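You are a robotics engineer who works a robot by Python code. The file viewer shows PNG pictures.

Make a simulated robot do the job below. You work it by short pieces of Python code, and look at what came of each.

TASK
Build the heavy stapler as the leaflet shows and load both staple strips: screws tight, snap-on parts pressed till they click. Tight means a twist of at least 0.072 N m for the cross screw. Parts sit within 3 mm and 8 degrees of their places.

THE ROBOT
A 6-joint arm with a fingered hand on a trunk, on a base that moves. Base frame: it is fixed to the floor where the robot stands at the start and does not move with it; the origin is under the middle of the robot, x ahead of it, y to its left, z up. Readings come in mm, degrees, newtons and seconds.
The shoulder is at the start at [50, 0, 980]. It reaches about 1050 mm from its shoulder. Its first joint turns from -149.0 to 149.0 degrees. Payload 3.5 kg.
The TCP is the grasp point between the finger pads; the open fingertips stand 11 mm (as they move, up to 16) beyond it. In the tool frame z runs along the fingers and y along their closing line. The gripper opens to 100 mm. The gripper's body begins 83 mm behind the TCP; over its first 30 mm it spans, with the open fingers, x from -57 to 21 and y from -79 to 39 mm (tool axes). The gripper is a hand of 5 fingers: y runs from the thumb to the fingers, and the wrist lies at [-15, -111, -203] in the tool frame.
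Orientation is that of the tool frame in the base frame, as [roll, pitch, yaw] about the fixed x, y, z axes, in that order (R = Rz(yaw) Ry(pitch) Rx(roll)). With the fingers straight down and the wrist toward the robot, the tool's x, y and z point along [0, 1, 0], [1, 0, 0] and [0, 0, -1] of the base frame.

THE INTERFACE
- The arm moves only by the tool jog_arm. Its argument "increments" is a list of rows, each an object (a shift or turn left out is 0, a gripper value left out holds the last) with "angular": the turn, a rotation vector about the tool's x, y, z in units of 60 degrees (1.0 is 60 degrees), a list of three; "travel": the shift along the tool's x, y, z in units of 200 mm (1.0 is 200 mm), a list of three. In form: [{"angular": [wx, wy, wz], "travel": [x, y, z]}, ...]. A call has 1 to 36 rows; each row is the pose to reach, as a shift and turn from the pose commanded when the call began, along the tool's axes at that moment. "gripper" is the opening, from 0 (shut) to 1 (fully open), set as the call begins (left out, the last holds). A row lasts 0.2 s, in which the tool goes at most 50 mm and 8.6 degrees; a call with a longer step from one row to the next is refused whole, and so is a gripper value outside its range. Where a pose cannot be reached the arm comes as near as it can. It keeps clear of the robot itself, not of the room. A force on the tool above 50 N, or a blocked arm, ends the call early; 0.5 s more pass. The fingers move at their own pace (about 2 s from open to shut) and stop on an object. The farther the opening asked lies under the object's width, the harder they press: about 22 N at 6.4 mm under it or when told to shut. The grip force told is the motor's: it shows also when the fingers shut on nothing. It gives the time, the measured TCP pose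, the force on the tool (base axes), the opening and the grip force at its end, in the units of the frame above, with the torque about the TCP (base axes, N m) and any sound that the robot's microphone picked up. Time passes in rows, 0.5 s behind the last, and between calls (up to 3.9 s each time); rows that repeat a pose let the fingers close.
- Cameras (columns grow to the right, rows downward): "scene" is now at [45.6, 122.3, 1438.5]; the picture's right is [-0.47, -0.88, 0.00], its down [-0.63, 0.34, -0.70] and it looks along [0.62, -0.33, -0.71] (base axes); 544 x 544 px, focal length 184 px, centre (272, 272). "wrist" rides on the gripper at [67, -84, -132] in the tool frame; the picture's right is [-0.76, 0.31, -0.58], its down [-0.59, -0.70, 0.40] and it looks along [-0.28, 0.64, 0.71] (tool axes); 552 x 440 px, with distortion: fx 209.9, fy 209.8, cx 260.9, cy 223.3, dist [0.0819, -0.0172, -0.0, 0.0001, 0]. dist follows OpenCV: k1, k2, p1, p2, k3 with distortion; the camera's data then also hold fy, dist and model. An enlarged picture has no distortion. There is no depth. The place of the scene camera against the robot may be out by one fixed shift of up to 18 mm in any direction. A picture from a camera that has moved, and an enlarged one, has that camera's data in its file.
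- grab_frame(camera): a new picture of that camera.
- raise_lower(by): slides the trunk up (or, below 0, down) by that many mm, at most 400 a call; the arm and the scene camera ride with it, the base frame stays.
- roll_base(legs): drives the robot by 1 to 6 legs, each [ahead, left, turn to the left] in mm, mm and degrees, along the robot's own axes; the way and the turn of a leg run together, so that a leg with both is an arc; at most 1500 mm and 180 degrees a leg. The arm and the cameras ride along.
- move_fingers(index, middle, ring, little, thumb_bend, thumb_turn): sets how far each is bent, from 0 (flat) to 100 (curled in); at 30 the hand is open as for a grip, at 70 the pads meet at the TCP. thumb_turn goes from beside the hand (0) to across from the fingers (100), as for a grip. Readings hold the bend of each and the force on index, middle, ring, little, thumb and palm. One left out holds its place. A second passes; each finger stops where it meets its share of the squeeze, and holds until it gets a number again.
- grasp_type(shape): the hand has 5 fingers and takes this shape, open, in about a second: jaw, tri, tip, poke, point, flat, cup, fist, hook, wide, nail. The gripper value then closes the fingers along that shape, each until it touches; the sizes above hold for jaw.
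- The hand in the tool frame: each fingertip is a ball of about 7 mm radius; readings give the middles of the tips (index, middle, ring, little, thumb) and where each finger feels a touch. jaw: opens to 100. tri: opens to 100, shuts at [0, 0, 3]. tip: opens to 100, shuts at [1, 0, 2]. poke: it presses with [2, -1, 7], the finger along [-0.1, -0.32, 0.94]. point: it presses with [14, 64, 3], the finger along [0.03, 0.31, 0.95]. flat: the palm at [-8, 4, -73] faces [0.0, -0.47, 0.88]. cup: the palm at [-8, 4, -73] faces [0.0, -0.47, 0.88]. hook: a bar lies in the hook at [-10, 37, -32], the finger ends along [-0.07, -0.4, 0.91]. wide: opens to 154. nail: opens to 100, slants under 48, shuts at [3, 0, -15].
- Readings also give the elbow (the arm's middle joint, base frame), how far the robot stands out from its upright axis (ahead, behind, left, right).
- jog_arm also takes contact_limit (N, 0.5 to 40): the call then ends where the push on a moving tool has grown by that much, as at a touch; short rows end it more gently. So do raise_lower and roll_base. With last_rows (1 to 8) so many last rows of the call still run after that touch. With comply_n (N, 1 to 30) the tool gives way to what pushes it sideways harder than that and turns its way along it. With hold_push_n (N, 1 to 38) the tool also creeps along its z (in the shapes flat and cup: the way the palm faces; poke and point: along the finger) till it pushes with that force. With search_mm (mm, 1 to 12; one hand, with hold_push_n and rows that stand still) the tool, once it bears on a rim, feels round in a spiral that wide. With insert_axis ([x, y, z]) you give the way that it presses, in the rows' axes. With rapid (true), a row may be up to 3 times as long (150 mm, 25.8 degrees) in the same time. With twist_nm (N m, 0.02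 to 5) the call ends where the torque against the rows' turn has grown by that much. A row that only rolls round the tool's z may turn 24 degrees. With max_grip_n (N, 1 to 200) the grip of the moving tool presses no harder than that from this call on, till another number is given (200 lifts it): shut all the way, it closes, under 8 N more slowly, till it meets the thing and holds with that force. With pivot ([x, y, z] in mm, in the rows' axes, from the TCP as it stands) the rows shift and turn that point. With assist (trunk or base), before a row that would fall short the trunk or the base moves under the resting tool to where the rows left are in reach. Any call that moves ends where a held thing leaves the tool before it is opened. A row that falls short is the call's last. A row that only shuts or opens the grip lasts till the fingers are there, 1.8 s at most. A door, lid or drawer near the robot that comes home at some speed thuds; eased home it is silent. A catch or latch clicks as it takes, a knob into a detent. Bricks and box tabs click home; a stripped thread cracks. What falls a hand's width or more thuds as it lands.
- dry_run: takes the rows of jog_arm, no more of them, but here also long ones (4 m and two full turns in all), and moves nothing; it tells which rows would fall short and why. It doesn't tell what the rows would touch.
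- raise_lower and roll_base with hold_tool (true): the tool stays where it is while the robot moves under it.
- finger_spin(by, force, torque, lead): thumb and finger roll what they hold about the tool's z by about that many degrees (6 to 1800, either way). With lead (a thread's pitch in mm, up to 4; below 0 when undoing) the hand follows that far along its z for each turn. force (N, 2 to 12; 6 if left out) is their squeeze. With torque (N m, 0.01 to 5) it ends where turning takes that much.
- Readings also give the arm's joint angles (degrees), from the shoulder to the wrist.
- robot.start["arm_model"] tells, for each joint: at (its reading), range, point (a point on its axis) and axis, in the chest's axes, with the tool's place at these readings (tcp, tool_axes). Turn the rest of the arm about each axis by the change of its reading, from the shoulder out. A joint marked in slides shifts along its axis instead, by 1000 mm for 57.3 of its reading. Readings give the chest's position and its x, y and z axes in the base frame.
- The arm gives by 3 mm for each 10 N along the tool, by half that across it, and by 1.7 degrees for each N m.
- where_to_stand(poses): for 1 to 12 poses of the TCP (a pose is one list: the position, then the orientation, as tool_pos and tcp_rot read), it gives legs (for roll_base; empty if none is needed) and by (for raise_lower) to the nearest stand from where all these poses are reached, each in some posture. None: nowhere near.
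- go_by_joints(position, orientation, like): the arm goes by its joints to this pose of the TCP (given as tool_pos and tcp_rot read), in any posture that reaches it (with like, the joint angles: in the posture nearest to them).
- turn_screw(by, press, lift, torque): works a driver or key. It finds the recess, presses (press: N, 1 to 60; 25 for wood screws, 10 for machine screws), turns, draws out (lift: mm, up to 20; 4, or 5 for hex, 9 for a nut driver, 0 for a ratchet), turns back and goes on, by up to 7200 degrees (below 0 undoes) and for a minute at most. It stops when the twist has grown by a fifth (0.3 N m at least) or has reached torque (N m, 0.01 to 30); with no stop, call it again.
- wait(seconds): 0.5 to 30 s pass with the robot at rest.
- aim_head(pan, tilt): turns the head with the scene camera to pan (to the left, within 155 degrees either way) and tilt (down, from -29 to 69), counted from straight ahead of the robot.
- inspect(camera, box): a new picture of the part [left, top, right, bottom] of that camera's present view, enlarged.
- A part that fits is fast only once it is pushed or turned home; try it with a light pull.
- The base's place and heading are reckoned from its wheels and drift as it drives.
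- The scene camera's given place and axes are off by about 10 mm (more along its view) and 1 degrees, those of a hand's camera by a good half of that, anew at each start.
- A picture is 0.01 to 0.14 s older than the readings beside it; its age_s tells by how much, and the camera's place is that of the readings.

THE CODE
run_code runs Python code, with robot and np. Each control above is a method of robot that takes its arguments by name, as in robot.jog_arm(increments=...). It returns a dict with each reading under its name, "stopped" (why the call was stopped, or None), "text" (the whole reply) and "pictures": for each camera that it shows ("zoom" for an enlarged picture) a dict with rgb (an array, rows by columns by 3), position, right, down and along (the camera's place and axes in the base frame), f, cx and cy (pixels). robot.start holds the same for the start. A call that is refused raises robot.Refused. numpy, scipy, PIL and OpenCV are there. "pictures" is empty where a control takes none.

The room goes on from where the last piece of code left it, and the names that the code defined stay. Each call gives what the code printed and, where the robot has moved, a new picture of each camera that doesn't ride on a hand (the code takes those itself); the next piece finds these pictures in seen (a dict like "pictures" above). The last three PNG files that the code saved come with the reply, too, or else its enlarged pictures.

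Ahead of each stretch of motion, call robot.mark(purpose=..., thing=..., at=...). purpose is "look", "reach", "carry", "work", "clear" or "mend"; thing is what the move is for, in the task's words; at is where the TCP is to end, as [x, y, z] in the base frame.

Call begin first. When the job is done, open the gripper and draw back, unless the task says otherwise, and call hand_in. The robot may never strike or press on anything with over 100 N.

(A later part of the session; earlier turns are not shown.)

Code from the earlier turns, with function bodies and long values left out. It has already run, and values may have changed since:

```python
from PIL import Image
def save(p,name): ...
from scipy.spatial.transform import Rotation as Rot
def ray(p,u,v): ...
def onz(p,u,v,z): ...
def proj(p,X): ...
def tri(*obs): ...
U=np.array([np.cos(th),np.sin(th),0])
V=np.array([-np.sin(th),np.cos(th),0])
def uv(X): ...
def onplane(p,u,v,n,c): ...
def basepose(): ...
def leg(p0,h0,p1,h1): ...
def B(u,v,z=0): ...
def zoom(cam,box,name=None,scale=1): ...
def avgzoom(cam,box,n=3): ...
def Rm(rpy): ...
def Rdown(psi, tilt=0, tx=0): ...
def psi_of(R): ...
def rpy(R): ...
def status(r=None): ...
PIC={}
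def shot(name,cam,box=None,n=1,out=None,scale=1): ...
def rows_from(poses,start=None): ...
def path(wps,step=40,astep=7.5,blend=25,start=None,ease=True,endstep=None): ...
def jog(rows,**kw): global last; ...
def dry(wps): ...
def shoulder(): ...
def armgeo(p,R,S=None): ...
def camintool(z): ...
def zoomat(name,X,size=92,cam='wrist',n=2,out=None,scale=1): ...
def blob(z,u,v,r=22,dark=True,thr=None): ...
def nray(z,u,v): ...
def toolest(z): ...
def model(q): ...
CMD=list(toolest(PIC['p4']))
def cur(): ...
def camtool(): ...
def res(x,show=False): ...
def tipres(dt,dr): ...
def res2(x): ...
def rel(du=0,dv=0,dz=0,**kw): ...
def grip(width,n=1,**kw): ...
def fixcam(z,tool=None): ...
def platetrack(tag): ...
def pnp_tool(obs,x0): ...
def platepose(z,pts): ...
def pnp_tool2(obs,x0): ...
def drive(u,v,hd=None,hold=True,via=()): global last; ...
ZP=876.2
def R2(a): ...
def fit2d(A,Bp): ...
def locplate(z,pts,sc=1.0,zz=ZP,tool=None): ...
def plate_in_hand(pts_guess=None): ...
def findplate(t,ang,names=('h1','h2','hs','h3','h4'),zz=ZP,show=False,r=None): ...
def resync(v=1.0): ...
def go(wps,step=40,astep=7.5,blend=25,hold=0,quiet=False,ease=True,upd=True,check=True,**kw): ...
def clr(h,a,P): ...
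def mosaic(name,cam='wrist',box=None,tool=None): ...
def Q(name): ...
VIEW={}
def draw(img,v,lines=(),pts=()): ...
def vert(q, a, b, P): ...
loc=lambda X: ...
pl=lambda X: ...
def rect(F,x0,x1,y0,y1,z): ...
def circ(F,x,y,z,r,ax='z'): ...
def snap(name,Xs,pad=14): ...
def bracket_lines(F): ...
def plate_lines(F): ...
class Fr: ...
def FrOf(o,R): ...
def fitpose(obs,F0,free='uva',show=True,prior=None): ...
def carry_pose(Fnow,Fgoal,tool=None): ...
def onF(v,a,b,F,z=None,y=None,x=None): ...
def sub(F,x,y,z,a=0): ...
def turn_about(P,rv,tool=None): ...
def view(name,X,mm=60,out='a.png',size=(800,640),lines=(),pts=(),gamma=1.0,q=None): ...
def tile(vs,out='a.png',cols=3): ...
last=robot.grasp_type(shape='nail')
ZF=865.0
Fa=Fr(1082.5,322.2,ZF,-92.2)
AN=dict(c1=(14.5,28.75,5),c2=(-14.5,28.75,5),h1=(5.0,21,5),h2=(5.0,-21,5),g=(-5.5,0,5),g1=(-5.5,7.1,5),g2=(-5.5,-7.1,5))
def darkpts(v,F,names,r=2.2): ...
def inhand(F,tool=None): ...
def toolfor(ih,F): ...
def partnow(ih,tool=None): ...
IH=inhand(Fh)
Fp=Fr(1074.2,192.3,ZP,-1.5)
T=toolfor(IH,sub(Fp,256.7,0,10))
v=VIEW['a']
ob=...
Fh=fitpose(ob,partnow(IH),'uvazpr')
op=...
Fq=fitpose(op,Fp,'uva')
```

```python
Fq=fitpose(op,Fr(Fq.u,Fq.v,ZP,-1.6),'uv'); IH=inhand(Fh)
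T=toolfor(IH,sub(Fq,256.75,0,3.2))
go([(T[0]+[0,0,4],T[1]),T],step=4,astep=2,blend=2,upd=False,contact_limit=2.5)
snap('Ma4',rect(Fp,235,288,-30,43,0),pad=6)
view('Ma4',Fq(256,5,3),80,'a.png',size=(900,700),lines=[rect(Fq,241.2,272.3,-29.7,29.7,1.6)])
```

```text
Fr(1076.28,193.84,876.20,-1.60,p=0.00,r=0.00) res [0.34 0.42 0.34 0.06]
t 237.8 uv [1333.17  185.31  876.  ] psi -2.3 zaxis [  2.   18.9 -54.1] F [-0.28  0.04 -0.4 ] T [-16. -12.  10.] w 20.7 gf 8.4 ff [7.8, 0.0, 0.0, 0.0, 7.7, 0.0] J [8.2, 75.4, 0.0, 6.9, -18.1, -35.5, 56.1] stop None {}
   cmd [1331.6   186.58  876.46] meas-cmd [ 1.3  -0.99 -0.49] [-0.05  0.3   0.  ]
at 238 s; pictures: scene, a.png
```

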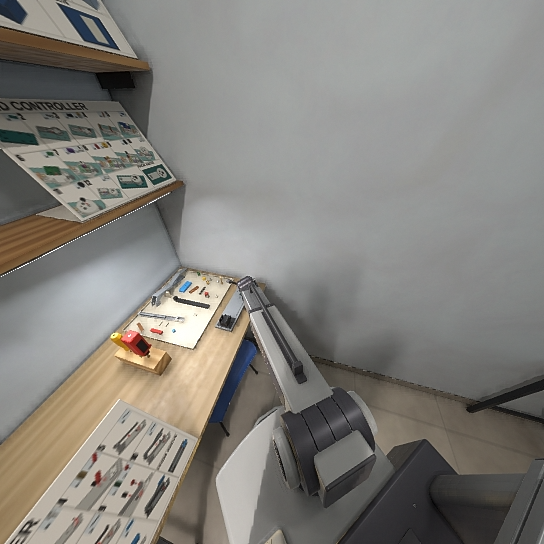

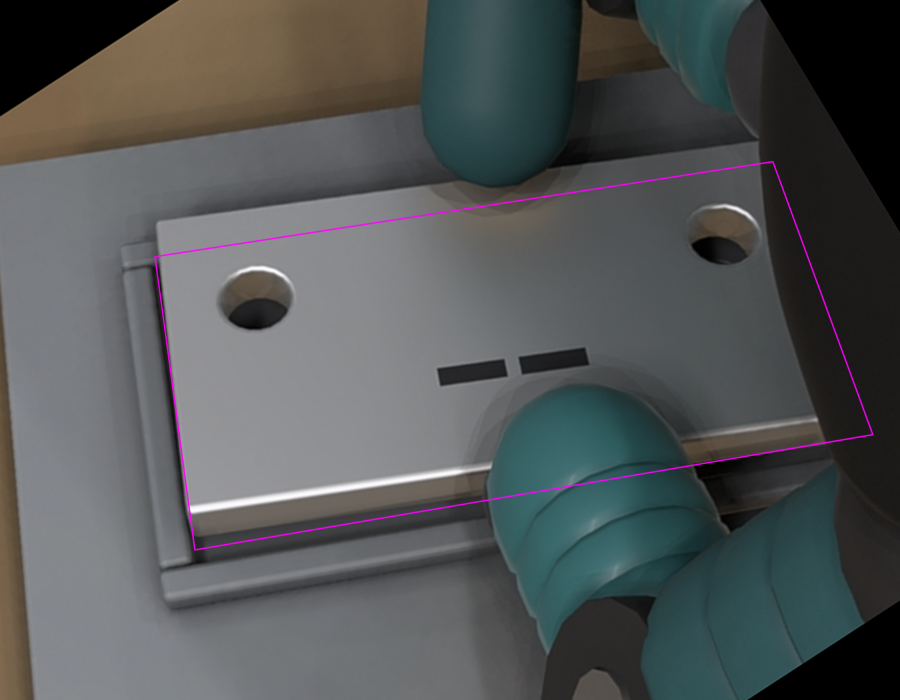

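```python
v=VIEW['a']
ob=[(v,AN[n],p) for n,p in dict(c1=(156,222),c2=(190,511),h1=(256,297),h2=(724,235),g=(513,366.5),g1=(438,377),g2=(587,356)).items()]
Fh=fitpose(ob,partnow(IH),'uvazpr')
op=[(v,(274.7,32.1,1.6),(121,246)),(v,(238.8,32.1,1.6),(165,597)),(v,(241.2,29.7,1.6),(191,561)),(v,(272.3,32.1,1.6),(123,268))]
Fq=fitpose(op,Fq,'uv'); print([onF(v,*p,Fq,z=0) for p in [(2,163),(415,104),(675,69),(33,695)]])
print([Fq.inv(Fh(x,y,0)) for x in (-14.55,14.55) for y in (-28.75,28.75)])
```

```text
Fr(1332.30,187.10,878.92,-2.93,p=-2.90,r=-0.00) res [0.08 0.13 0.13 0.14 0.07 0.12 0.05]
Fr(1075.32,194.42,876.20,-1.60,p=0.00,r=0.00) res [0.33 0.47 0.11 0.22]
[array([288.53,  42.57,   0.  ]), array([288.29,   1.91,   0.  ]), array([287.85, -24.54,   0.  ]), array([232.37,  43.69,   0.  ])]
[array([241.88, -28.55,   1.98]), array([243.22,  28.94,   1.98]), array([270.94, -29.22,   3.45]), array([272.27,  28.26,   3.45])]
at 238 s; pictures: none, as the robot has not moved
```

```python
IH=inhand(Fh); g=sub(Fq,256.7,0.1,-0.2,-0.2); g.p=-1.5
T=toolfor(IH,g)
go([(T[0]+[0,0,2],T[1]),T],step=1.2,astep=1,blend=0,ease=False,upd=False,contact_limit=3)
robot.mark(purpose='clear',thing='anvil',at=list(CMD[0]+[0,0,30]))
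grip(38,n=2); status()
go([(CMD[0]+[0,0,28],CMD[1])],step=14)
snap('Ma5',rect(Fp,200,288,-43,43,0),pad=6)
view('Ma5',Fq(250,0,3),100,'a.png',size=(900,700))
```

```text
t 239.3 uv [1331.89  185.97  872.9 ] psi -1.3 zaxis [  0.1  19.  -54. ] F [-0.1 -0.2 -0.1] T [-38. -17. -30.] w 20.9 gf 8.8 ff [8.3, 0.0, 0.0, 0.0, 8.7, 0.1] J [8.8, 75.6, 0.0, 7.0, -14.8, -36.3, 52.7] stop stopped in row 4: the force on the tool changed by as much as was asked; the commanded pose now lies on the row's line, as far along as the tool got {}
   cmd [1331.21  185.55  872.95] meas-cmd [0. 0. 0.] [0. 0. 0.]
t 240.9 uv [1331.97  186.03  873.  ] psi -1.4 zaxis [  0.4  19.1 -54. ] F [0.16 0.12 0.6 ] T [-6.  8.  0.] w 38.7 gf 0.1 ff [0.1, 0.1, 0.0, 0.0, 0.0, 0.1] J [8.8, 75.5, 0.0, 7.0, -14.8, -36.3, 52.7] stop None {}
t 242.0 uv [1331.38  185.82  900.6 ] psi -1.3 zaxis [  0.4  19.1 -54. ] F [-0.14  0.02 -0.3 ] T [-6.  8. 30.] w 38.7 gf 0.1 ff [0.0, 0.0, 0.0, 0.0, 0.0, 0.0] J [8.7, 78.0, 0.0, 6.7, -14.0, -38.7, 51.7] stop None {}
   cmd [1331.57  186.14  900.8 ] meas-cmd [ 0.49  0.8  -0.2 ] [ 0.04 -0.08  0.01]
at 242 s; pictures: scene, a.png
```

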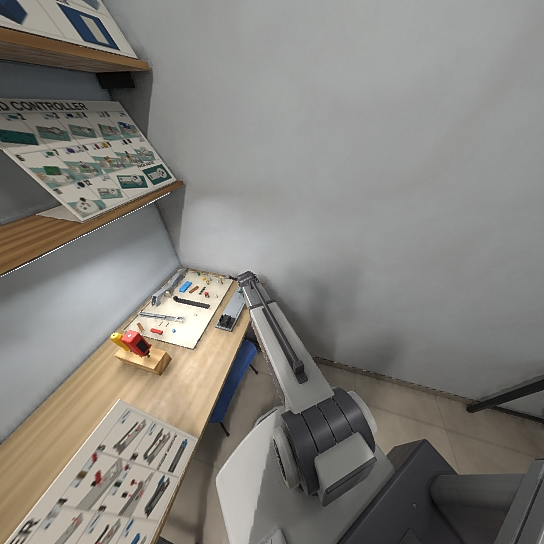

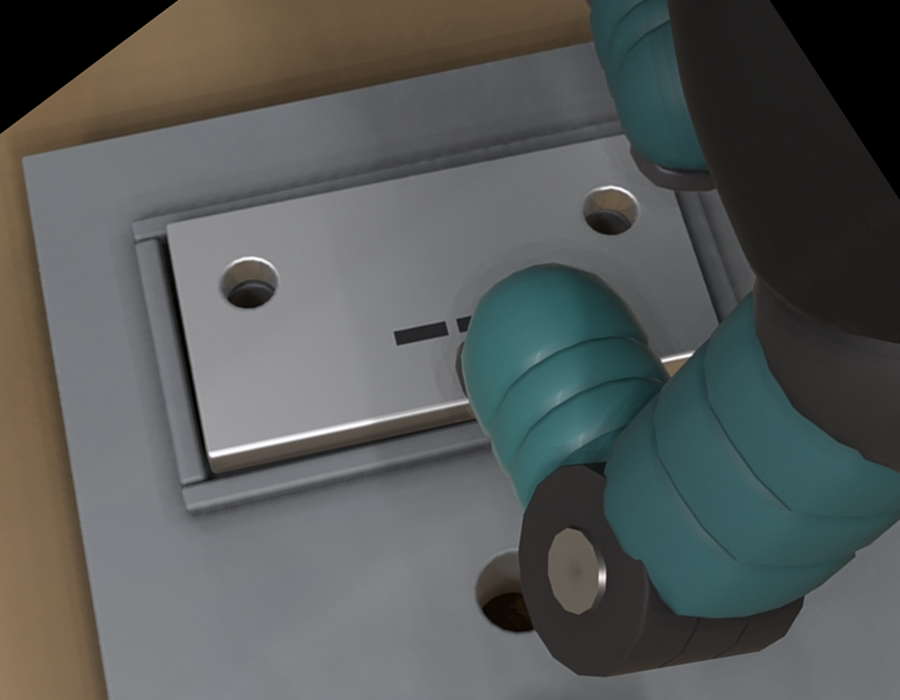

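```python
v=VIEW['a']
ob=[(v,AN[n],p) for n,p in dict(c1=(166,226),c2=(207,456),h1=(249,283),h2=(611,210),g1=(395,338)).items()]
Fan=fitpose(ob,sub(Fq,256.7,0,0),'uvazpr'); Fan=fitpose(ob,sub(Fq,256.7,0,0),'uva')
op=[(v,(274.7,32.1,1.6),(132,222)),(v,(238.8,32.1,1.6),(186,507)),(v,(241.2,29.7,1.6),(207,478)),(v,(288.4,43.3,0),(22,157))]
Fq=fitpose(op,Fq,'uv'); print(Fq.inv(Fan(0,0,0)),Fan.a)
print('holes',uv(Fan(5,21,5)),uv(Fan(5,-21,5)))
vb=view('Mb6',Fp(36,0,5),120,'b.png',gamma=0.7,size=(900,760))
z=shot('t13','scene',[100,320,180,400],n=2,out='c.png',scale=1.6)
```

```text
Fr(1332.10,186.51,876.87,-2.58,p=0.05,r=-0.52) res [0.04 0.11 0.14 0.05 0.09]
Fr(1332.43,186.50,876.20,-2.39,p=0.00,r=0.00) res [0.06 0.23 0.12 0.14 0.09]
Fr(1075.96,194.06,876.20,-1.60,p=0.00,r=0.00) res [0.3  0.22 0.37 0.35]
[256.59  -0.39   0.  ] -2.3917461878397095
holes [1338.31  207.27  881.2 ] [1336.55  165.31  881.2 ]
at 242 s; pictures: b.png, c.png
```

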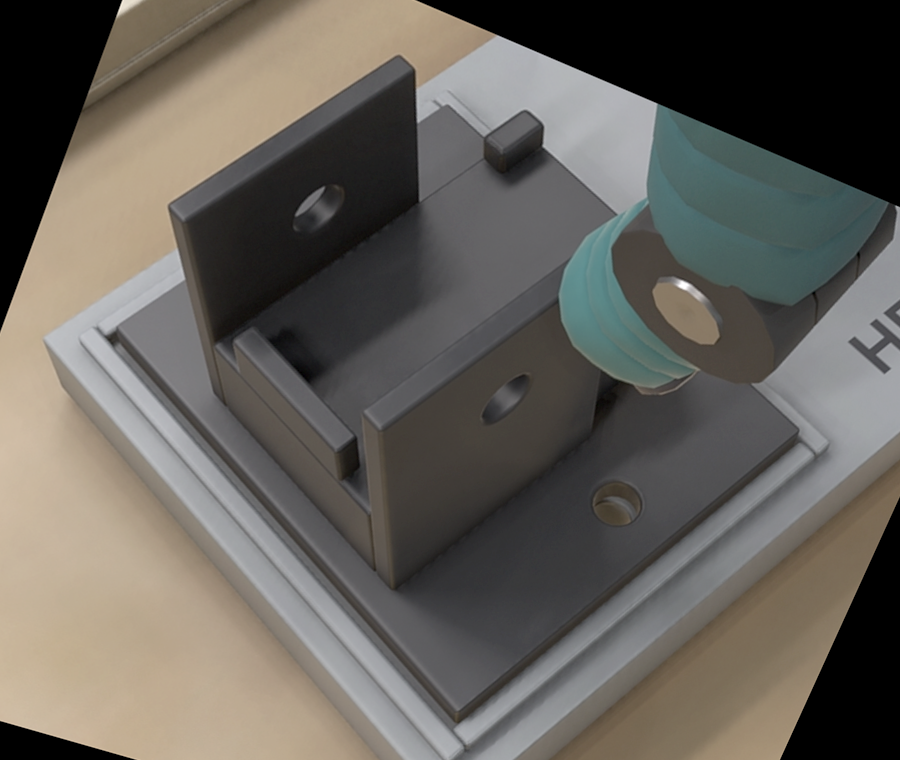

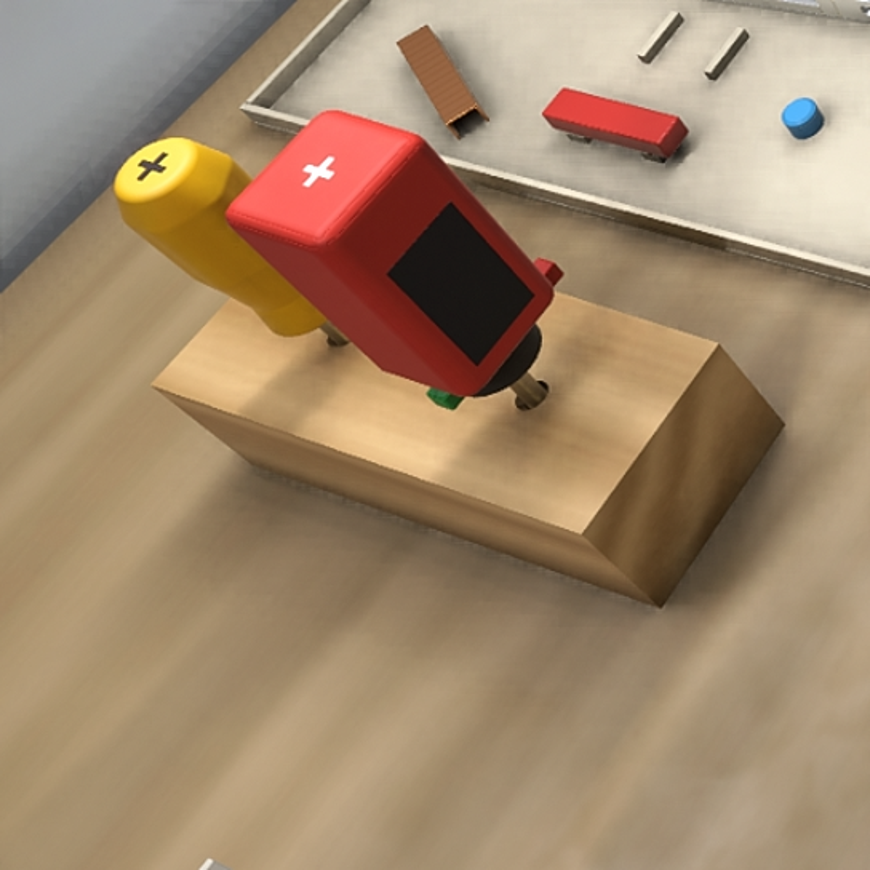

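```python
v=VIEW['b']
op=[(v,(0,43.3,0),(45,341)),(v,(4,38.7,1.6),(80,335)),(v,(4,-38.7,1.6),(455,757)),(v,(69.65,-38.7,1.6),(829,445)),(v,(69.65,38.7,1.6),(447,92))]
Fr_=fitpose(op,Fp,'uva'); fitpose(op,Fp,'uvaz')
print('flange',[onF(v,*p,Fr_,z=3.85) for p in [(116,330),(457,710),(799,431),(445,105),(617,503),(393,588),(374,568),(594,427)]])
c0=onz(v,393,588,ZP+3.85); zt=vert(v,379,429,c0)[0]-ZP; print('cheek h',zt,[onF(v,*p,Fr_,z=zt) for p in [(379,429),(363,412),(168,207),(184,220),(401,55),(415,70)]])
print('pin holes',onF(v,506,399,Fr_,y=Fr_.inv(c0)[1]),onF(v,319,209,Fr_,y=15.6))
zs=vert(v,372,512,onz(v,374,568,ZP+3.85))[0]-ZP; print('saddle',zs,[onF(v,*p,Fr_,z=zs) for p in [(372,512),(215,344),(418,203),(543,147),(499,172),(485,158),(344,481),(359,469)]])
def vplane(q,p1,p2):
    o,d1=ray(q,*p1); _,d2=ray(q,*p2); d=(d1[:2]/np.linalg.norm(d1[:2])+d2[:2]/np.linalg.norm(d2[:2])); n=np.array([-d[1],d[0]]); n/=np.linalg.norm(n); return n,n@o[:2]
L=[vplane(fixcam(PIC['w33']),(545/1.5,125/1.5),(688/1.5,3/1.5)),vplane(fixcam(PIC['w35']),(560/1.5,237/1.5),(820/1.5,70/1.5)),vplane(fixcam(PIC['w36']),(580/1.5,250/1.5),(820/1.5,143/1.5))]
X=np.linalg.lstsq(np.array([l[0] for l in L]),np.array([l[1] for l in L]),rcond=None)[0]; print('room corner',uv(np.r_[X,0]))
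q=fixcam(PIC['w36']); print('table end',uv(onz(q,490/1.5,650/1.5,860)),uv(onz(q,498/1.5,480/1.5,860)))
qd=fixcam(PIC['w32']); hole=onz(qd,382/1.5,192/1.5,931); print('hole (old frame)',uv(hole))
qd=fixcam(PIC['d1']); 
for n,p in dict(bodyBL=(250,420),bodyBR=(368,490),topR=(722,85),padTL=(471,82),padBL=(271,357)).items(): print(n,uv(onplane(qd,p[0]/1.5,p[1]/1.5,U,hole@U-21)))
t13=PIC['t13']; print('scene',uv(onz(t13,532/1.6,395/1.6,931)),uv(onz(t13,662/1.6,607/1.6,860)),uv(onz(t13,785/1.6,424/1.6,860)),[uv(onz(t13,318/1.6,171/1.6,zz)) for zz in (1080,1100)])
Image.new('RGB',(8,8)).save('a.png')
```

```text
Fr(1073.64,192.66,876.20,-1.41,p=0.00,r=0.00) res [0.25 0.9  0.38 0.55 0.39]
Fr(1073.26,192.14,877.41,-1.41,p=0.00,r=0.00) res [0.48 0.66 0.37 0.44 0.17]
flange [array([ 7.55, 35.73,  3.85]), array([  7.75, -35.27,   3.85]), array([ 66.87, -35.76,   3.85]), array([66.89, 36.05,  3.85]), array([ 41.44, -27.76,   3.85]), array([ 12.02, -18.03,   3.85]), array([ 11.93, -14.38,   3.85]), array([ 46.77, -17.71,   3.85])]
cheek h 46.27104397834796 [array([ 11.83, -17.9 ,  46.27]), array([ 11.84, -15.26,  46.27]), array([11.81, 19.23, 46.27]), array([12.12, 16.63, 46.27]), array([45.68, 19.11, 46.27]), array([45.47, 16.29, 46.27])]
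pin holes [ 29.9  -18.03  31.68] [29.43 15.6  33.62]
saddle 20.263840533685425 [array([ 12.26, -14.6 ,  20.26]), array([12.06, 15.97, 20.26]), array([45.08, 15.94, 20.26]), array([63.63, 12.06, 20.26]), array([56.44, 12.79, 20.26]), array([56.55, 15.73, 20.26]), array([12.31, -9.29, 20.26]), array([14.68, -9.21, 20.26])]
room corner [1457.02  699.02    0.  ]
table end [1437.57  266.62  860.  ] [1437.78  390.37  860.  ]
hole (old frame) [868.29 391.01 931.  ]
bodyBL [847.29 413.64 983.22]
bodyBR [847.29 375.58 983.51]
topR [ 847.29  376.85 1083.75]
padTL [ 847.29  418.35 1057.65]
padBL [847.29 418.65 997.79]
scene [852.72 403.43 931.  ] [816.79 352.03 860.  ] [886.55 350.64 860.  ] [array([ 857.59,  410.3 , 1080.  ]), array([ 851.07,  391.31, 1100.  ])]
at 242 s; pictures: a.png
```

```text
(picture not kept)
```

```python
robot.mark(purpose='reach',thing='power screwdriver',at=list(B(856,402,1042)))
go([(B(1300,215,960),Rdown(10,-10))],ease=True,quiet=True)
last=robot.grasp_type(shape='jaw')
go([(B(1020,345,1120),Rdown(75)),(B(856,400,1128),Rdown(89))],gripper=0.7,max_grip_n=200,blend=40)
snap('Md',[B(856+a,402+b,c) for a in (-25,25) for b in (-25,25) for c in (930,1092)],pad=8)
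view('Md',B(856,402,1050),150,'a.png',size=(800,900))
```

```text
t 248.9 uv [ 854.55  398.36 1124.9 ] psi 89.1 zaxis [  0.4  -0.1 -57.3] F [-0.32  0.89  0.3 ] T [ 12. -16. -10.] w 70.6 gf 0.1 ff [0.0, 0.0, 0.1, 0.0, 0.0, 0.1] J [-32.3, 102.5, 0.0, 4.0, 7.6, -66.3, -12.9] stop None {}
   cmd [ 855.13  398.53 1125.56] meas-cmd [-0.98 -1.65 -2.75] [-0.1  -0.37  0.08]
at 249 s; pictures: scene, a.png
```

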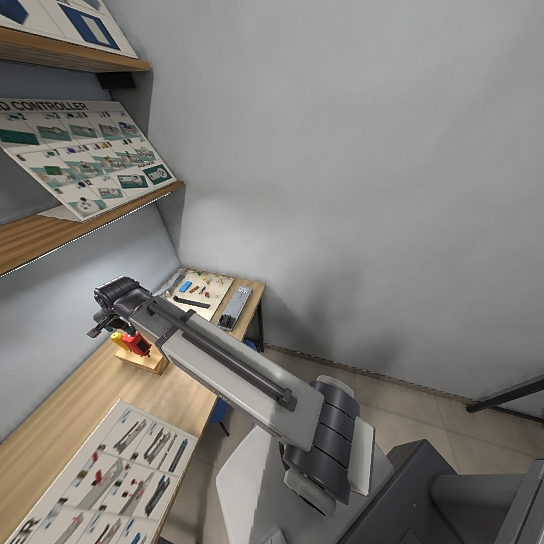

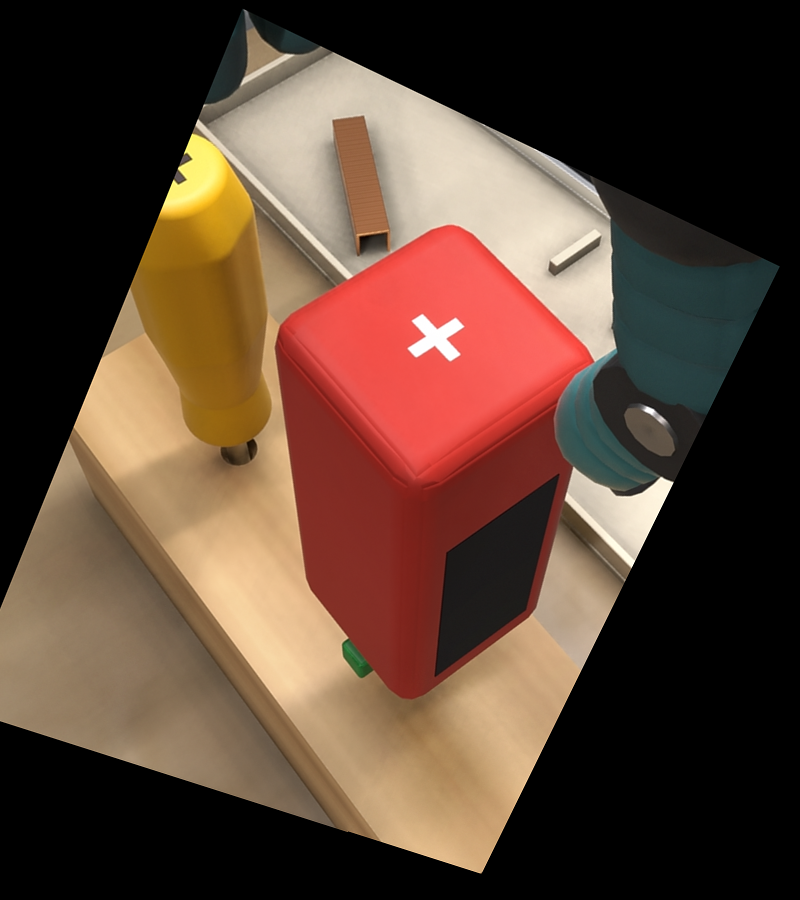

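```python
v=VIEW['a']
for zz in (1054,1057.6,1061):
    a_,b_=onz(v,446,553,zz),onz(v,559,474,zz); e_=(b_-a_)/np.linalg.norm(b_-a_); n_=np.cross([0,0,1.],e_); m_=(a_+b_)/2
    c_=onplane(v,436,337,e_,m_@e_); bl=onplane(v,435,677,n_,a_@n_)
    print(zz,uv(a_),uv(b_),'w',np.linalg.norm(a_-b_),'ang',np.degrees(np.arctan2(e_@V,e_@U)),'top',uv(c_),'half',(c_-m_)@n_,'BL',uv(bl))
X,e=tri((v,436,337),(t13,318/1.6,171/1.6)); print(uv(X),e)
for p,p2 in [((446,553),(387,273)),((559,474),(452,203)),((435,677),(475,365))]:
    X,e=tri((v,*p),(t13,p2[0]/1.6,p2[1]/1.6)); print(uv(X),e)
print('yellow hole',uv(onz(v,239,452,931)),uv(onz(t13,338/1.6,338/1.6,931)))
for zz in (1088,1092): print([uv(onz(v,*p,zz-3))[:2] for p in [(274,335),(418,492),(598,362),(452,219)]],uv(onz(v,436,337,zz)))
```

```text
1054 [ 847.85  378.98 1054.  ] [ 873.98  378.2  1054.  ] w 26.141468538620806 ang -1.7069574288831428 top [ 861.54  399.46 1085.14] half 20.885528011717035 BL [847.35 378.99 989.83]
1057.6 [ 846.7   377.77 1057.6 ] [ 872.37  377.01 1057.6 ] w 25.681207125930303 ang -1.7069574288831149 top [ 860.15  397.9  1088.19] half 20.517805647028265 BL [846.2  377.79 994.56]
1061 [ 845.62  376.64 1061.  ] [ 870.85  375.89 1061.  ] w 25.24651579172257 ang -1.706957428883192 top [ 858.83  396.42 1091.07] half 20.170512302599885 BL [845.13 376.65 999.02]
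[ 851.59  389.38 1103.25] [1.6, 1.6]
[ 841.18  374.21 1067.1 ] [2.4, 2.4]
[ 865.96  373.27 1066.59] [2.2, 2.2]
[ 841.03  375.49 1003.28] [3.0, 3.0]
yellow hole [860.66 483.34 931.  ] [852.22 489.56 931.  ]
[array([841.12, 416.54]), array([841.17, 379.18]), array([878.96, 379.27]), array([879.56, 416.86])] [ 860.24  398.   1088.  ]
[array([839.77, 414.1 ]), array([839.81, 377.6 ]), array([876.74, 377.69]), array([877.32, 414.41])] [ 858.41  395.95 1092.  ]
at 249 s; pictures: none, as the robot has not moved
```

```python
Rg=Rdown(89.0); D0=B(859.3,397,1040)
go([(D0+[0,0,72],Rg),(D0+[0,0,14],Rg)],step=20,blend=8,gripper=0.6,quiet=True)
go([(D0,Rg)],step=4,ease=False,contact_limit=3)
grip(0,n=7); status(); print(last['fingertips'])
DRV_HOME=(CMD[0].copy(),CMD[1].copy())
robot.mark(purpose='carry',thing='power screwdriver',at=list(B(1115,366,1060)))
go([(CMD[0]+[0,0,95],CMD[1])],step=15); print(last['fingertips'])
snap('Md2',[CMD[0]+CMD[1]@[a,b,c] for a in (-15,15) for b in (-15,15) for c in (60,190)],pad=8)
view('Md2',CMD[0]+CMD[1]@[0,0,130],90,'a.png',size=(700,800))
z=shot('t14','scene',[85,280,175,370],n=2,out='b.png',scale=1.5)
```

```text
t 251.7 uv [ 859.14  395.71 1042.  ] psi 89.1 zaxis [ -0.1  -0.1 -57.3] F [ 0.11 -1.94  0.2 ] T [ 8.  6. 20.] w 61.7 gf 0.1 ff [0.0, 0.0, 0.1, 0.0, 0.0, 0.1] J [-31.6, 93.6, 0.0, 3.3, 9.1, -57.9, -15.1] stop None {}
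   cmd [ 859.39  396.63 1040.41] meas-cmd [ 0.28 -1.09  1.21] [-0.16  0.12  0.08]
t 254.3 uv [ 858.83  396.11 1041.8 ] psi 89.0 zaxis [ -0.   -0.1 -57.3] F [1.05 1.58 0.1 ] T [ 26. -18.  50.] w 32.7 gf 21.6 ff [13.5, 6.3, 0.3, 0.0, 19.9, 0.1] J [-31.7, 93.6, 0.0, 3.3, 9.1, -57.8, -15.0] stop None {}
[[6.1, 25.0, 4.3], [-11.1, 24.8, 3.6], [-28.9, 19.8, 0.9], [-42.8, 21.3, -10.4], [0.9, -25.7, 2.0]]
t 256.3 uv [ 859.19  397.27 1137.2 ] psi 89.0 zaxis [ -0.   -0.1 -57.3] F [ 0.27  0.46 -2.8 ] T [-36.  -3. -10.] w 32.5 gf 22.3 ff [13.4, 5.9, 0.3, 0.0, 19.4, 0.0] J [-31.6, 103.5, 0.0, 4.2, 8.3, -67.7, -13.4] stop None {}
   cmd [ 859.39  396.63 1135.41] meas-cmd [0.02 0.23 1.19] [-0.1   0.03  0.02]
[[6.1, 25.0, 4.3], [-11.1, 24.8, 3.6], [-27.9, 19.7, 0.9], [-42.8, 21.3, -10.4], [0.2, -25.9, 3.6]]
at 256 s; pictures: scene, a.png, b.png
```

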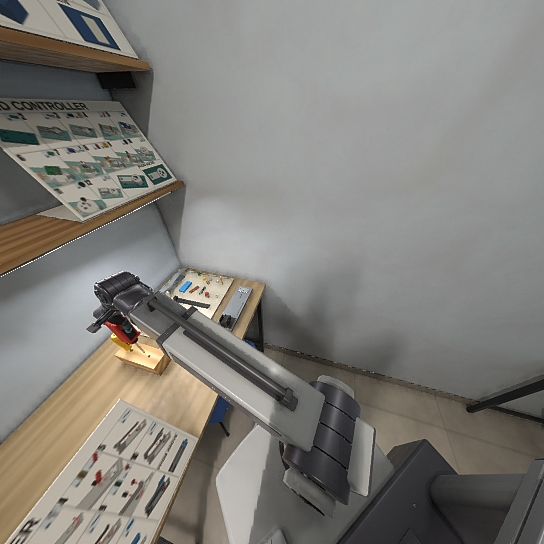

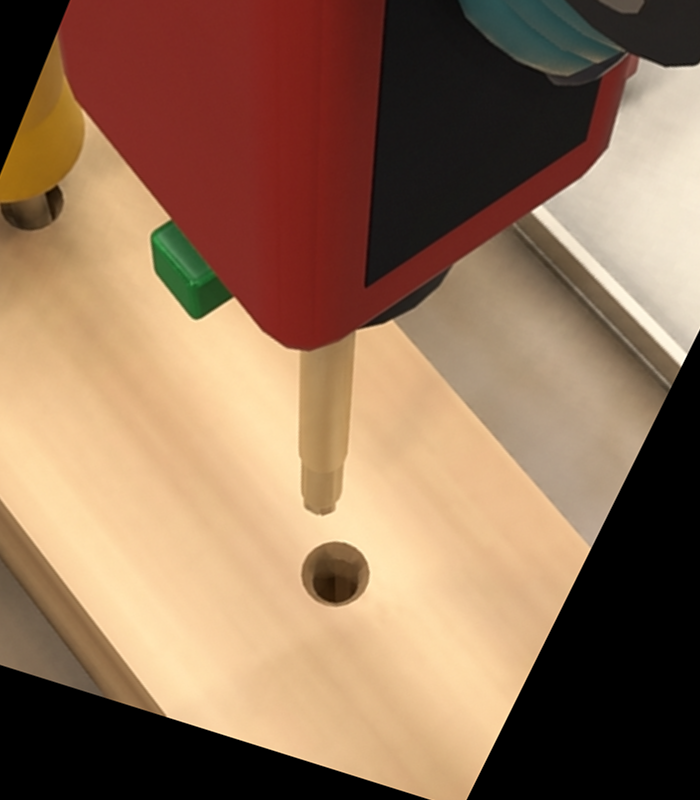

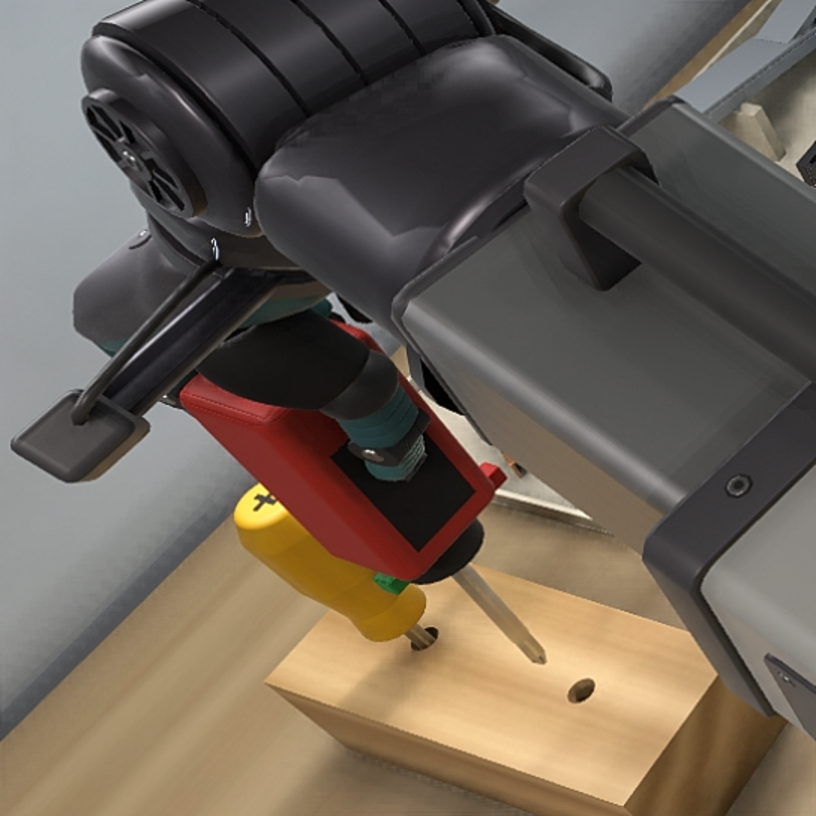

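```python
v=VIEW['a']; t14=PIC['t14']
def shifted(q,X,px):
    # turn a scene picture so that X projects at px
    o,d=ray(q,*px); d2=(X-o)/np.linalg.norm(X-o); rv=np.cross(d,d2); Rr=Rot.from_rotvec(rv).as_matrix(); w=dict(q)
    for k_ in ('right','down','along'): w[k_]=Rr@np.array(q[k_])
    return w
H=onz(v,335,573,931); print('hole',uv(H))
qs=shifted(t14,H,(582/1.5,690/1.5)); X,e=tri((v,320,511),(qs,544/1.5,661/1.5)); p,R=PIC['Md2']['tool']; print(uv(X),e,'tip in tool',R.T@(X-p))
for zz in (135,140,145,150): print(zz,R.T@(onplane(v,320,511,R[:,2],p@R[:,2]+zz)-p))
print('pad corner',[R.T@(onplane(v,a,b,R[:,1],p@R[:,1]-19.3)-p) for a,b in [(366,287),(588,139),(385,2)]])
vs=[view('M1',B(1115,366,878),24,None,size=(400,400)),view('M1',B(1258,318,878),24,None,size=(400,400))]
tile(vs,cols=2)
```

```text
hole [858.58 399.4  931.  ]
[856.05 399.28 964.27] [0.1, 0.1] tip in tool [  3.2    2.81 172.32]
135 [ 11.52  -8.43 135.  ]
140 [ 10.42  -6.93 140.  ]
145 [  9.32  -5.42 145.  ]
150 [  8.22  -3.91 150.  ]
pad corner [array([ 13.31, -19.3 ,  50.65]), array([-13.77, -19.3 ,  52.96]), array([ 11.87, -19.3 ,   5.37])]
at 256 s; pictures: a.png
```

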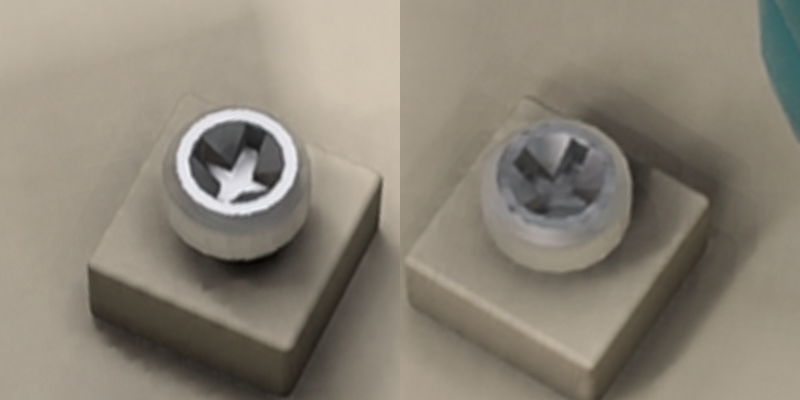

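```python
TIP=np.array([3.2,2.8,172.3])
c=(onz(vs[0],91,317,ZF)+onz(vs[0],381,229,ZF))/2; h=vert(vs[0],237,160,c); print(uv(c),h,np.linalg.norm(onz(vs[0],91,317,ZF)-onz(vs[0],283,397,ZF)))
c2=(onz(vs[1],8,300,ZF)+onz(vs[1],308,236,ZF))/2; h2=vert(vs[1],156,170,c2); print(uv(c2),h2)
ZH=(h[0]+h2[0])/2; S1=onz(vs[0],237,160,ZH); S2=onz(vs[1],156,170,ZH); print(uv(S1),uv(S2))
def Rdrv(psi):
    R=Rdown(psi); a=TIP/np.linalg.norm(TIP); rv=np.cross(a,[0,0,1.]); return R@Rot.from_rotvec(rv*0.6).as_matrix()
def tippose(X,psi): R=Rdrv(psi); return X-R@TIP,R
def tipnow(tool=None): p,R=tool or CMD; return p+R@TIP
T=tippose(S1+[0,0,9],89); print(armgeo(*T))
robot.mark(purpose='reach',thing='screw 1',at=list(T[0]))
go([tippose(B(960,380,962),89),tippose(S1+[0,0,50],89),T],step=30,blend=20)
def tipshot(name,X):
    snap(name,[tipnow(),X,X+[0,0,-8]],pad=10); v=view(name,(tipnow()+X)/2,36,None,size=(500,500),pts=[tipnow(),X])
    full=robot.grab_frame(camera='scene')['pictures']['scene']; u_,v_=proj(full,X)[0]; z=shot(name+'s','scene',[u_-22,v_-22,u_+22,v_+22],n=2)
    w=view(name+'s',X+DS,50,None,size=(500,500)); VIEW['a']=v; VIEW['b']=w; tile([v,w],cols=2)
DS=B(-6,5,0)
tipshot('Ms1',S1)
```

```text
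[1116.22  368.78  865.  ] (np.float64(879.4084555708625), np.float64(0.10519075146866189)) 13.20917811871375
[1258.06  321.15  865.  ] (np.float64(878.5259240113857), np.float64(0.031157517039323172))
[1116.02  368.96  878.97] [1257.85  321.04  878.97]
{'W': array([1128.11,  258.6 , 1264.54]), 'L': 627, 'elev': 5, 'bend': 66}
t 259.2 uv [1118.15  368.14 1059.6 ] psi 89.1 zaxis [  0.4  -0.4 -57.3] F [ 0.25 -0.82 -3.6 ] T [ 20. -10.   0.] w 32.8 gf 22.9 ff [13.1, 6.8, 0.3, 0.0, 20.0, 0.1] J [-7.5, 94.8, 0.0, 8.5, 22.8, -65.9, -41.1] stop None {}
   cmd [1117.28  367.82 1060.31] meas-cmd [ 1.5   0.45 -0.58] [0.1  0.26 0.19]
at 259 s; pictures: scene, a.png
```

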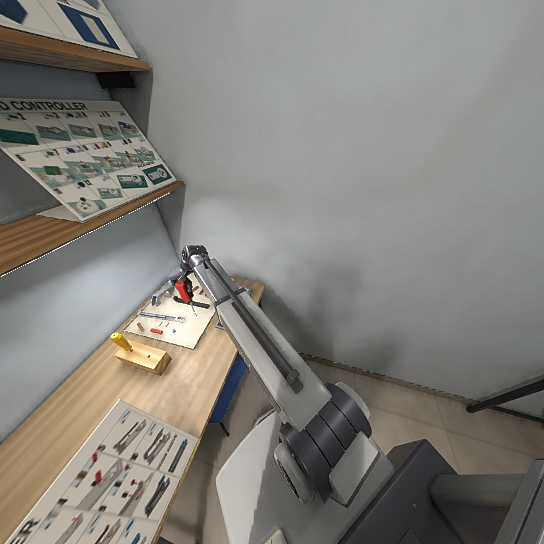

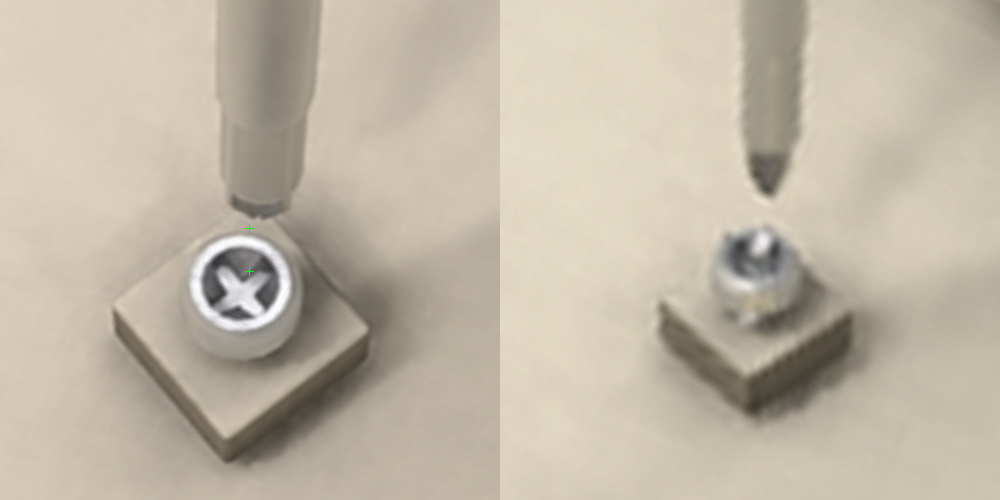

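```python
def tipfix(tw,sw,ts,ss,zh,upd=True):
    v,w=VIEW['a'],VIEW['b']; S=onz(v,*sw,zh); ws=shifted(w,S,ss); X,e=tri((v,*tw),(ws,*ts)); p,R=PIC[v['src']]['tool']
    Xz=onplane(v,*tw,R[:,2],p@R[:,2]+TIP[2])
    print('target',uv(S),'tip-target tri',uv(X-S),e,'fixed length',uv(Xz-S),'tip in tool',R.T@(X-p),R.T@(Xz-p)); return S,X,Xz
S,X,Xz=tipfix((259,212),(241,283),(267,197),(257,258),ZH)
```

```text
target [1114.93  368.65  878.97] tip-target tri [3.22 2.11 5.03] [0.1, 0.1] fixed length [2.5  1.06 8.44] tip in tool [  1.83   3.91 175.7 ] [  2.51   2.82 172.3 ]
at 259 s; pictures: none, as the robot has not moved
```

```python
p,R=PIC['Ms1']['tool']; TIP=R.T@((X+Xz)/2-p); print(TIP)
go([(CMD[0]+np.r_[(S-(X+Xz)/2)[:2],0],CMD[1])],step=4,upd=False,quiet=True)
robot.mark(purpose='work',thing='screw 1',at=list(CMD[0]+[0,0,12]))
last=robot.turn_screw(by=360,press=6,lift=20); status(); print(last['text'][-500:]); resync(2)
tipshot('Ms1',tipnow()+[0,0,-12])
```

```text
[  2.17   3.36 174.  ]
t 342.3 uv [1114.25  365.49 1048.6 ] psi 89.1 zaxis [  1.1  -0.9 -57.3] F [-0.95  0.4  -2.8 ] T [ 12. -16. -20.] w 30.7 gf 21.8 ff [12.4, 6.3, 0.0, 0.0, 18.9, 0.1] J [-7.8, 94.1, 0.0, 8.2, 22.1, -65.0, -41.2] stop the bit has found no recess {}
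.0]]
touch: [[7.7, 20.2, 4.5], [-11.7, 21.5, 4.6], -, -, [0.2, -21.2, 1.7]]
joint angles: [-7.8, 94.1, 0.0, 8.2, 22.1, -65.0, -41.2]
elbow: [947.9, -512.6, 1248.4]
trunk travel left (down, up): [-706.0, 4.0]
robot x, y, heading: [396.9, -649.5, 6.8]
stands out: [796.0, 316.0, 310.0, 317.0]
chest position: [394.2, -649.5, 1209.8]
chest axes: [[0.9929, 0.1191, 0.0002], [-0.1191, 0.9929, -0.0009], [-0.0004, 0.0009, 1.0]]
head pan, tilt: [-30.1, 42.0]
turned: 0.0
stopped: the bit has found no recess
at 342 s; pictures: scene, a.png
```

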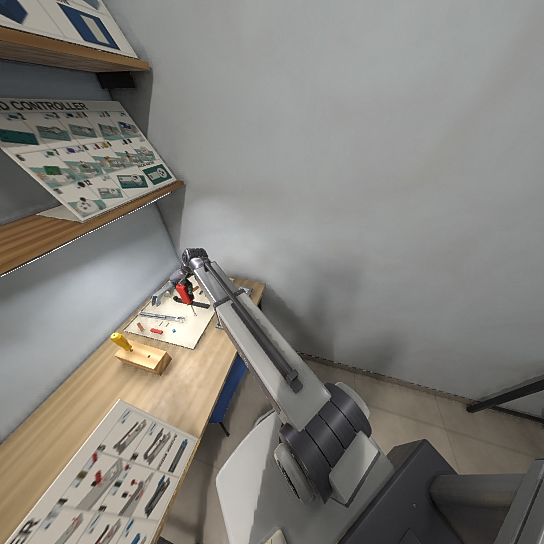

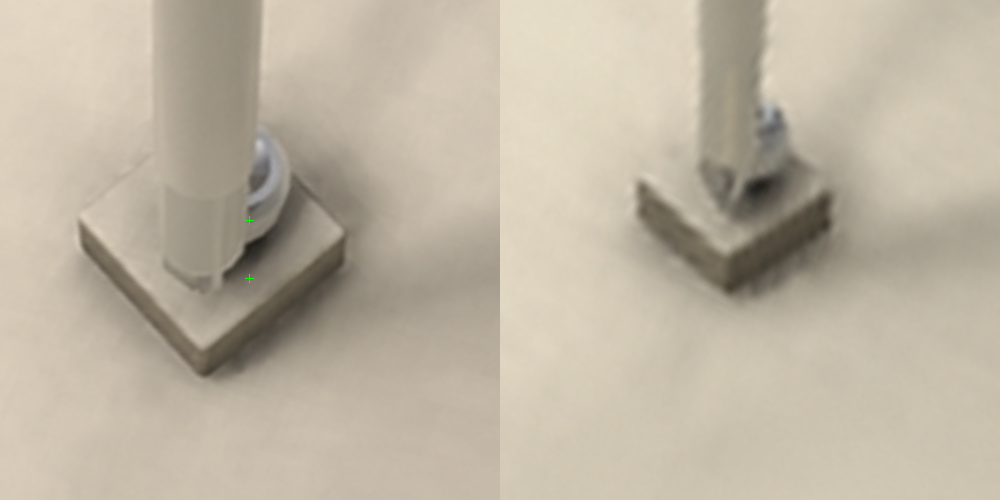

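```python
print(last['text'][:600])
robot.mark(purpose='mend',thing='screw 1',at=list(CMD[0]+[0,0,14]))
go([(CMD[0]+B(-1,-1,4),CMD[1]),(CMD[0]+B(-1,-1,16),CMD[1])],step=6,blend=2)
tipshot('Ms1',S)
snap('Md3',[CMD[0]+CMD[1]@[a,b,c] for a in (-22,22) for b in (-22,22) for c in (-50,60)],pad=6)
view('Md3',CMD[0]+CMD[1]@[0,0,10],130,'c.png',size=(700,700))
```

```text
time_s: 342.3
tool_pos: [1104.1, -395.1, 1048.6]
tcp_rot: [-179.1, 1.1, 141.3]
ft_force: [-0.5, 0.9, -2.8]
wrist_torque: [0.0, -0.02, -0.02]
grip_width: 30.7
gripper_force: 21.8
shape: jaw
bend: [55.0, 54.0, 60.0, 61.0, 55.0, 100.0]
finger forces: [12.4, 6.3, 0.0, 0.0, 18.9, 0.1]
fingertips: [[7.3, 25.9, 4.2], [-11.3, 26.2, 4.2], [-27.9, 19.7, 0.9], [-42.8, 21.3, -10.4], [-0.1, -25.3, 3.0]]
touch: [[7.7, 20.2, 4.5], [-11.7, 21.5, 4.6], -, -, [0.2, -21.2, 1.7]]
joint angles: [-7.8, 94.1, 0.0, 8.2, 22.1, -65.0, -41.2]
elbow: [947.9, -512.6, 1248.4]
trunk travel left (down, up): [-706.0, 4.0]
rob
t 343.6 uv [1114.29  363.49 1065.4 ] psi 89.1 zaxis [  1.1  -0.9 -57.3] F [ 0.16  0.12 -3.  ] T [14. -2. 10.] w 30.7 gf 21.7 ff [12.3, 6.5, 0.0, 0.0, 18.8, 0.0] J [-7.8, 95.5, 0.0, 8.2, 21.8, -66.4, -40.6] stop None {}
   cmd [1114.22  364.23 1064.81] meas-cmd [ 0.85 -0.45  0.82] [-0.01 -0.05 -0.01]
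at 344 s; pictures: scene, a.png, c.png
```

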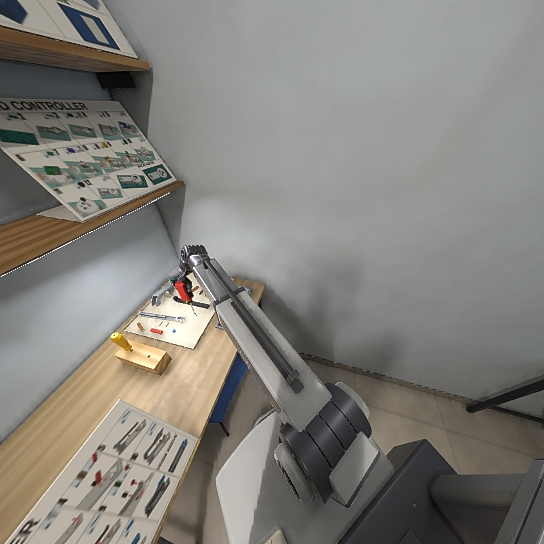

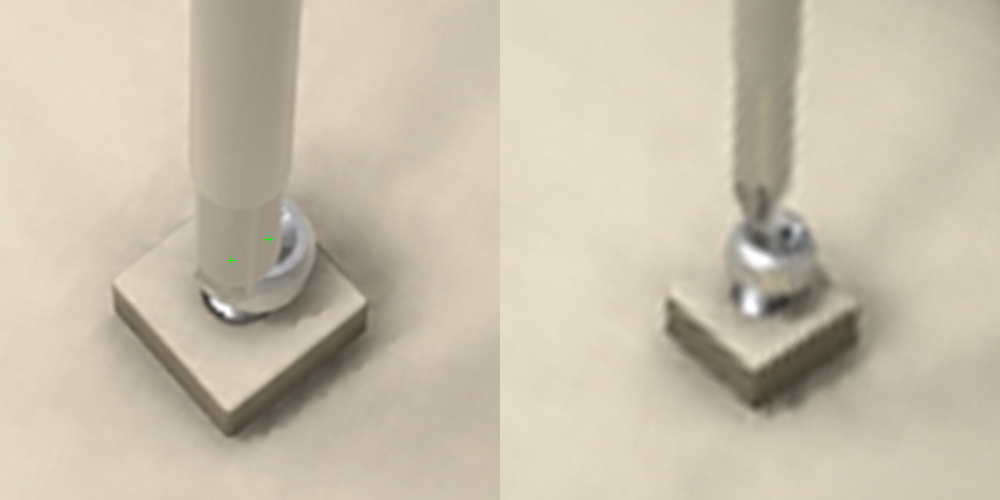

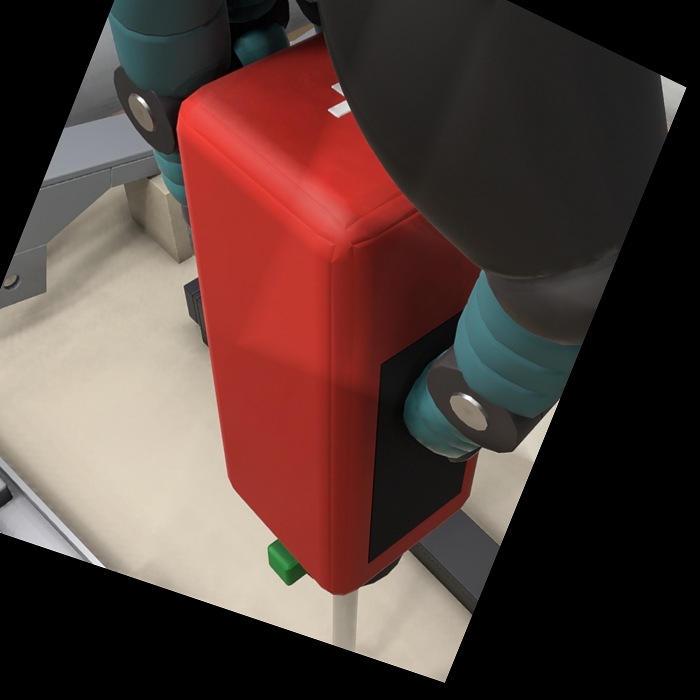

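```python
v,w=VIEW['a'],VIEW['b']
hb=onz(v,231,436,ZF); zt=vert(v,230,411,hb)[0]; print('holder top',zt)
hc=(onz(v,113,285,zt)+onz(v,368,303,zt))/2; print(uv(hc))
ws=shifted(w,onz(v,230,411,zt),(255,370)); print([proj(ws,onz(v,*p,zt))[0] for p in [(113,285),(368,303)]])
X,e=tri((v,232,292),(ws,258,222)); p,R=PIC['Ms1']['tool']; print('tip',uv(X-hc),e,R.T@(X-p))
Xz=onplane(v,232,292,R[:,2],p@R[:,2]+TIP[2]); print(uv(Xz-hc),R.T@(Xz-p))
Hd,e=tri((v,268,238),(ws,275,233)); print('head',uv(Hd-hc),e,uv(onz(v,268,238,ZH)-hc))
```

```text
holder top 871.0128856445099
[1115.54  368.41  871.01]
[array([166.72, 294.96]), array([356.78, 305.04])]
tip [-4.92 -5.03 19.98] [0.0, 0.0] [  7.74   2.35 174.51]
[-5.03 -5.17 20.49] [  7.84   2.2  174.  ]
head [ 2.03 -0.16  8.9 ] [0.4, 0.4] [ 2.54 -0.14  7.95]
at 344 s; pictures: none, as the robot has not moved
```

```python
TIP=np.array([7.8,2.25,174.3])
def Rdrv(psi):
    R=Rdown(psi); a=TIP/np.linalg.norm(TIP); rv=np.cross(a,[0,0,1.]); return R@Rot.from_rotvec(rv).as_matrix()
Hd=hc+B(2.2,-0.15,8.4)
go([tippose(Hd+[0,0,8],89)],step=5,astep=2,upd=False)
tipshot('Ms1',Hd)
```

```text
t 344.6 uv [1117.37  368.81 1061.8 ] psi 89.2 zaxis [  2.3  -0.6 -57.3] F [-0.67  0.37 -3.  ] T [38. 17.  0.] w 30.7 gf 21.8 ff [12.4, 6.3, 0.1, 0.0, 18.8, 0.0] J [-8.1, 95.3, 0.0, 8.3, 21.0, -65.1, -40.9] stop None {}
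   cmd [1117.74  368.26 1061.9 ] meas-cmd [0.1  0.41 0.41] [0.12 0.25 0.2 ]
at 345 s; pictures: scene, a.png
```

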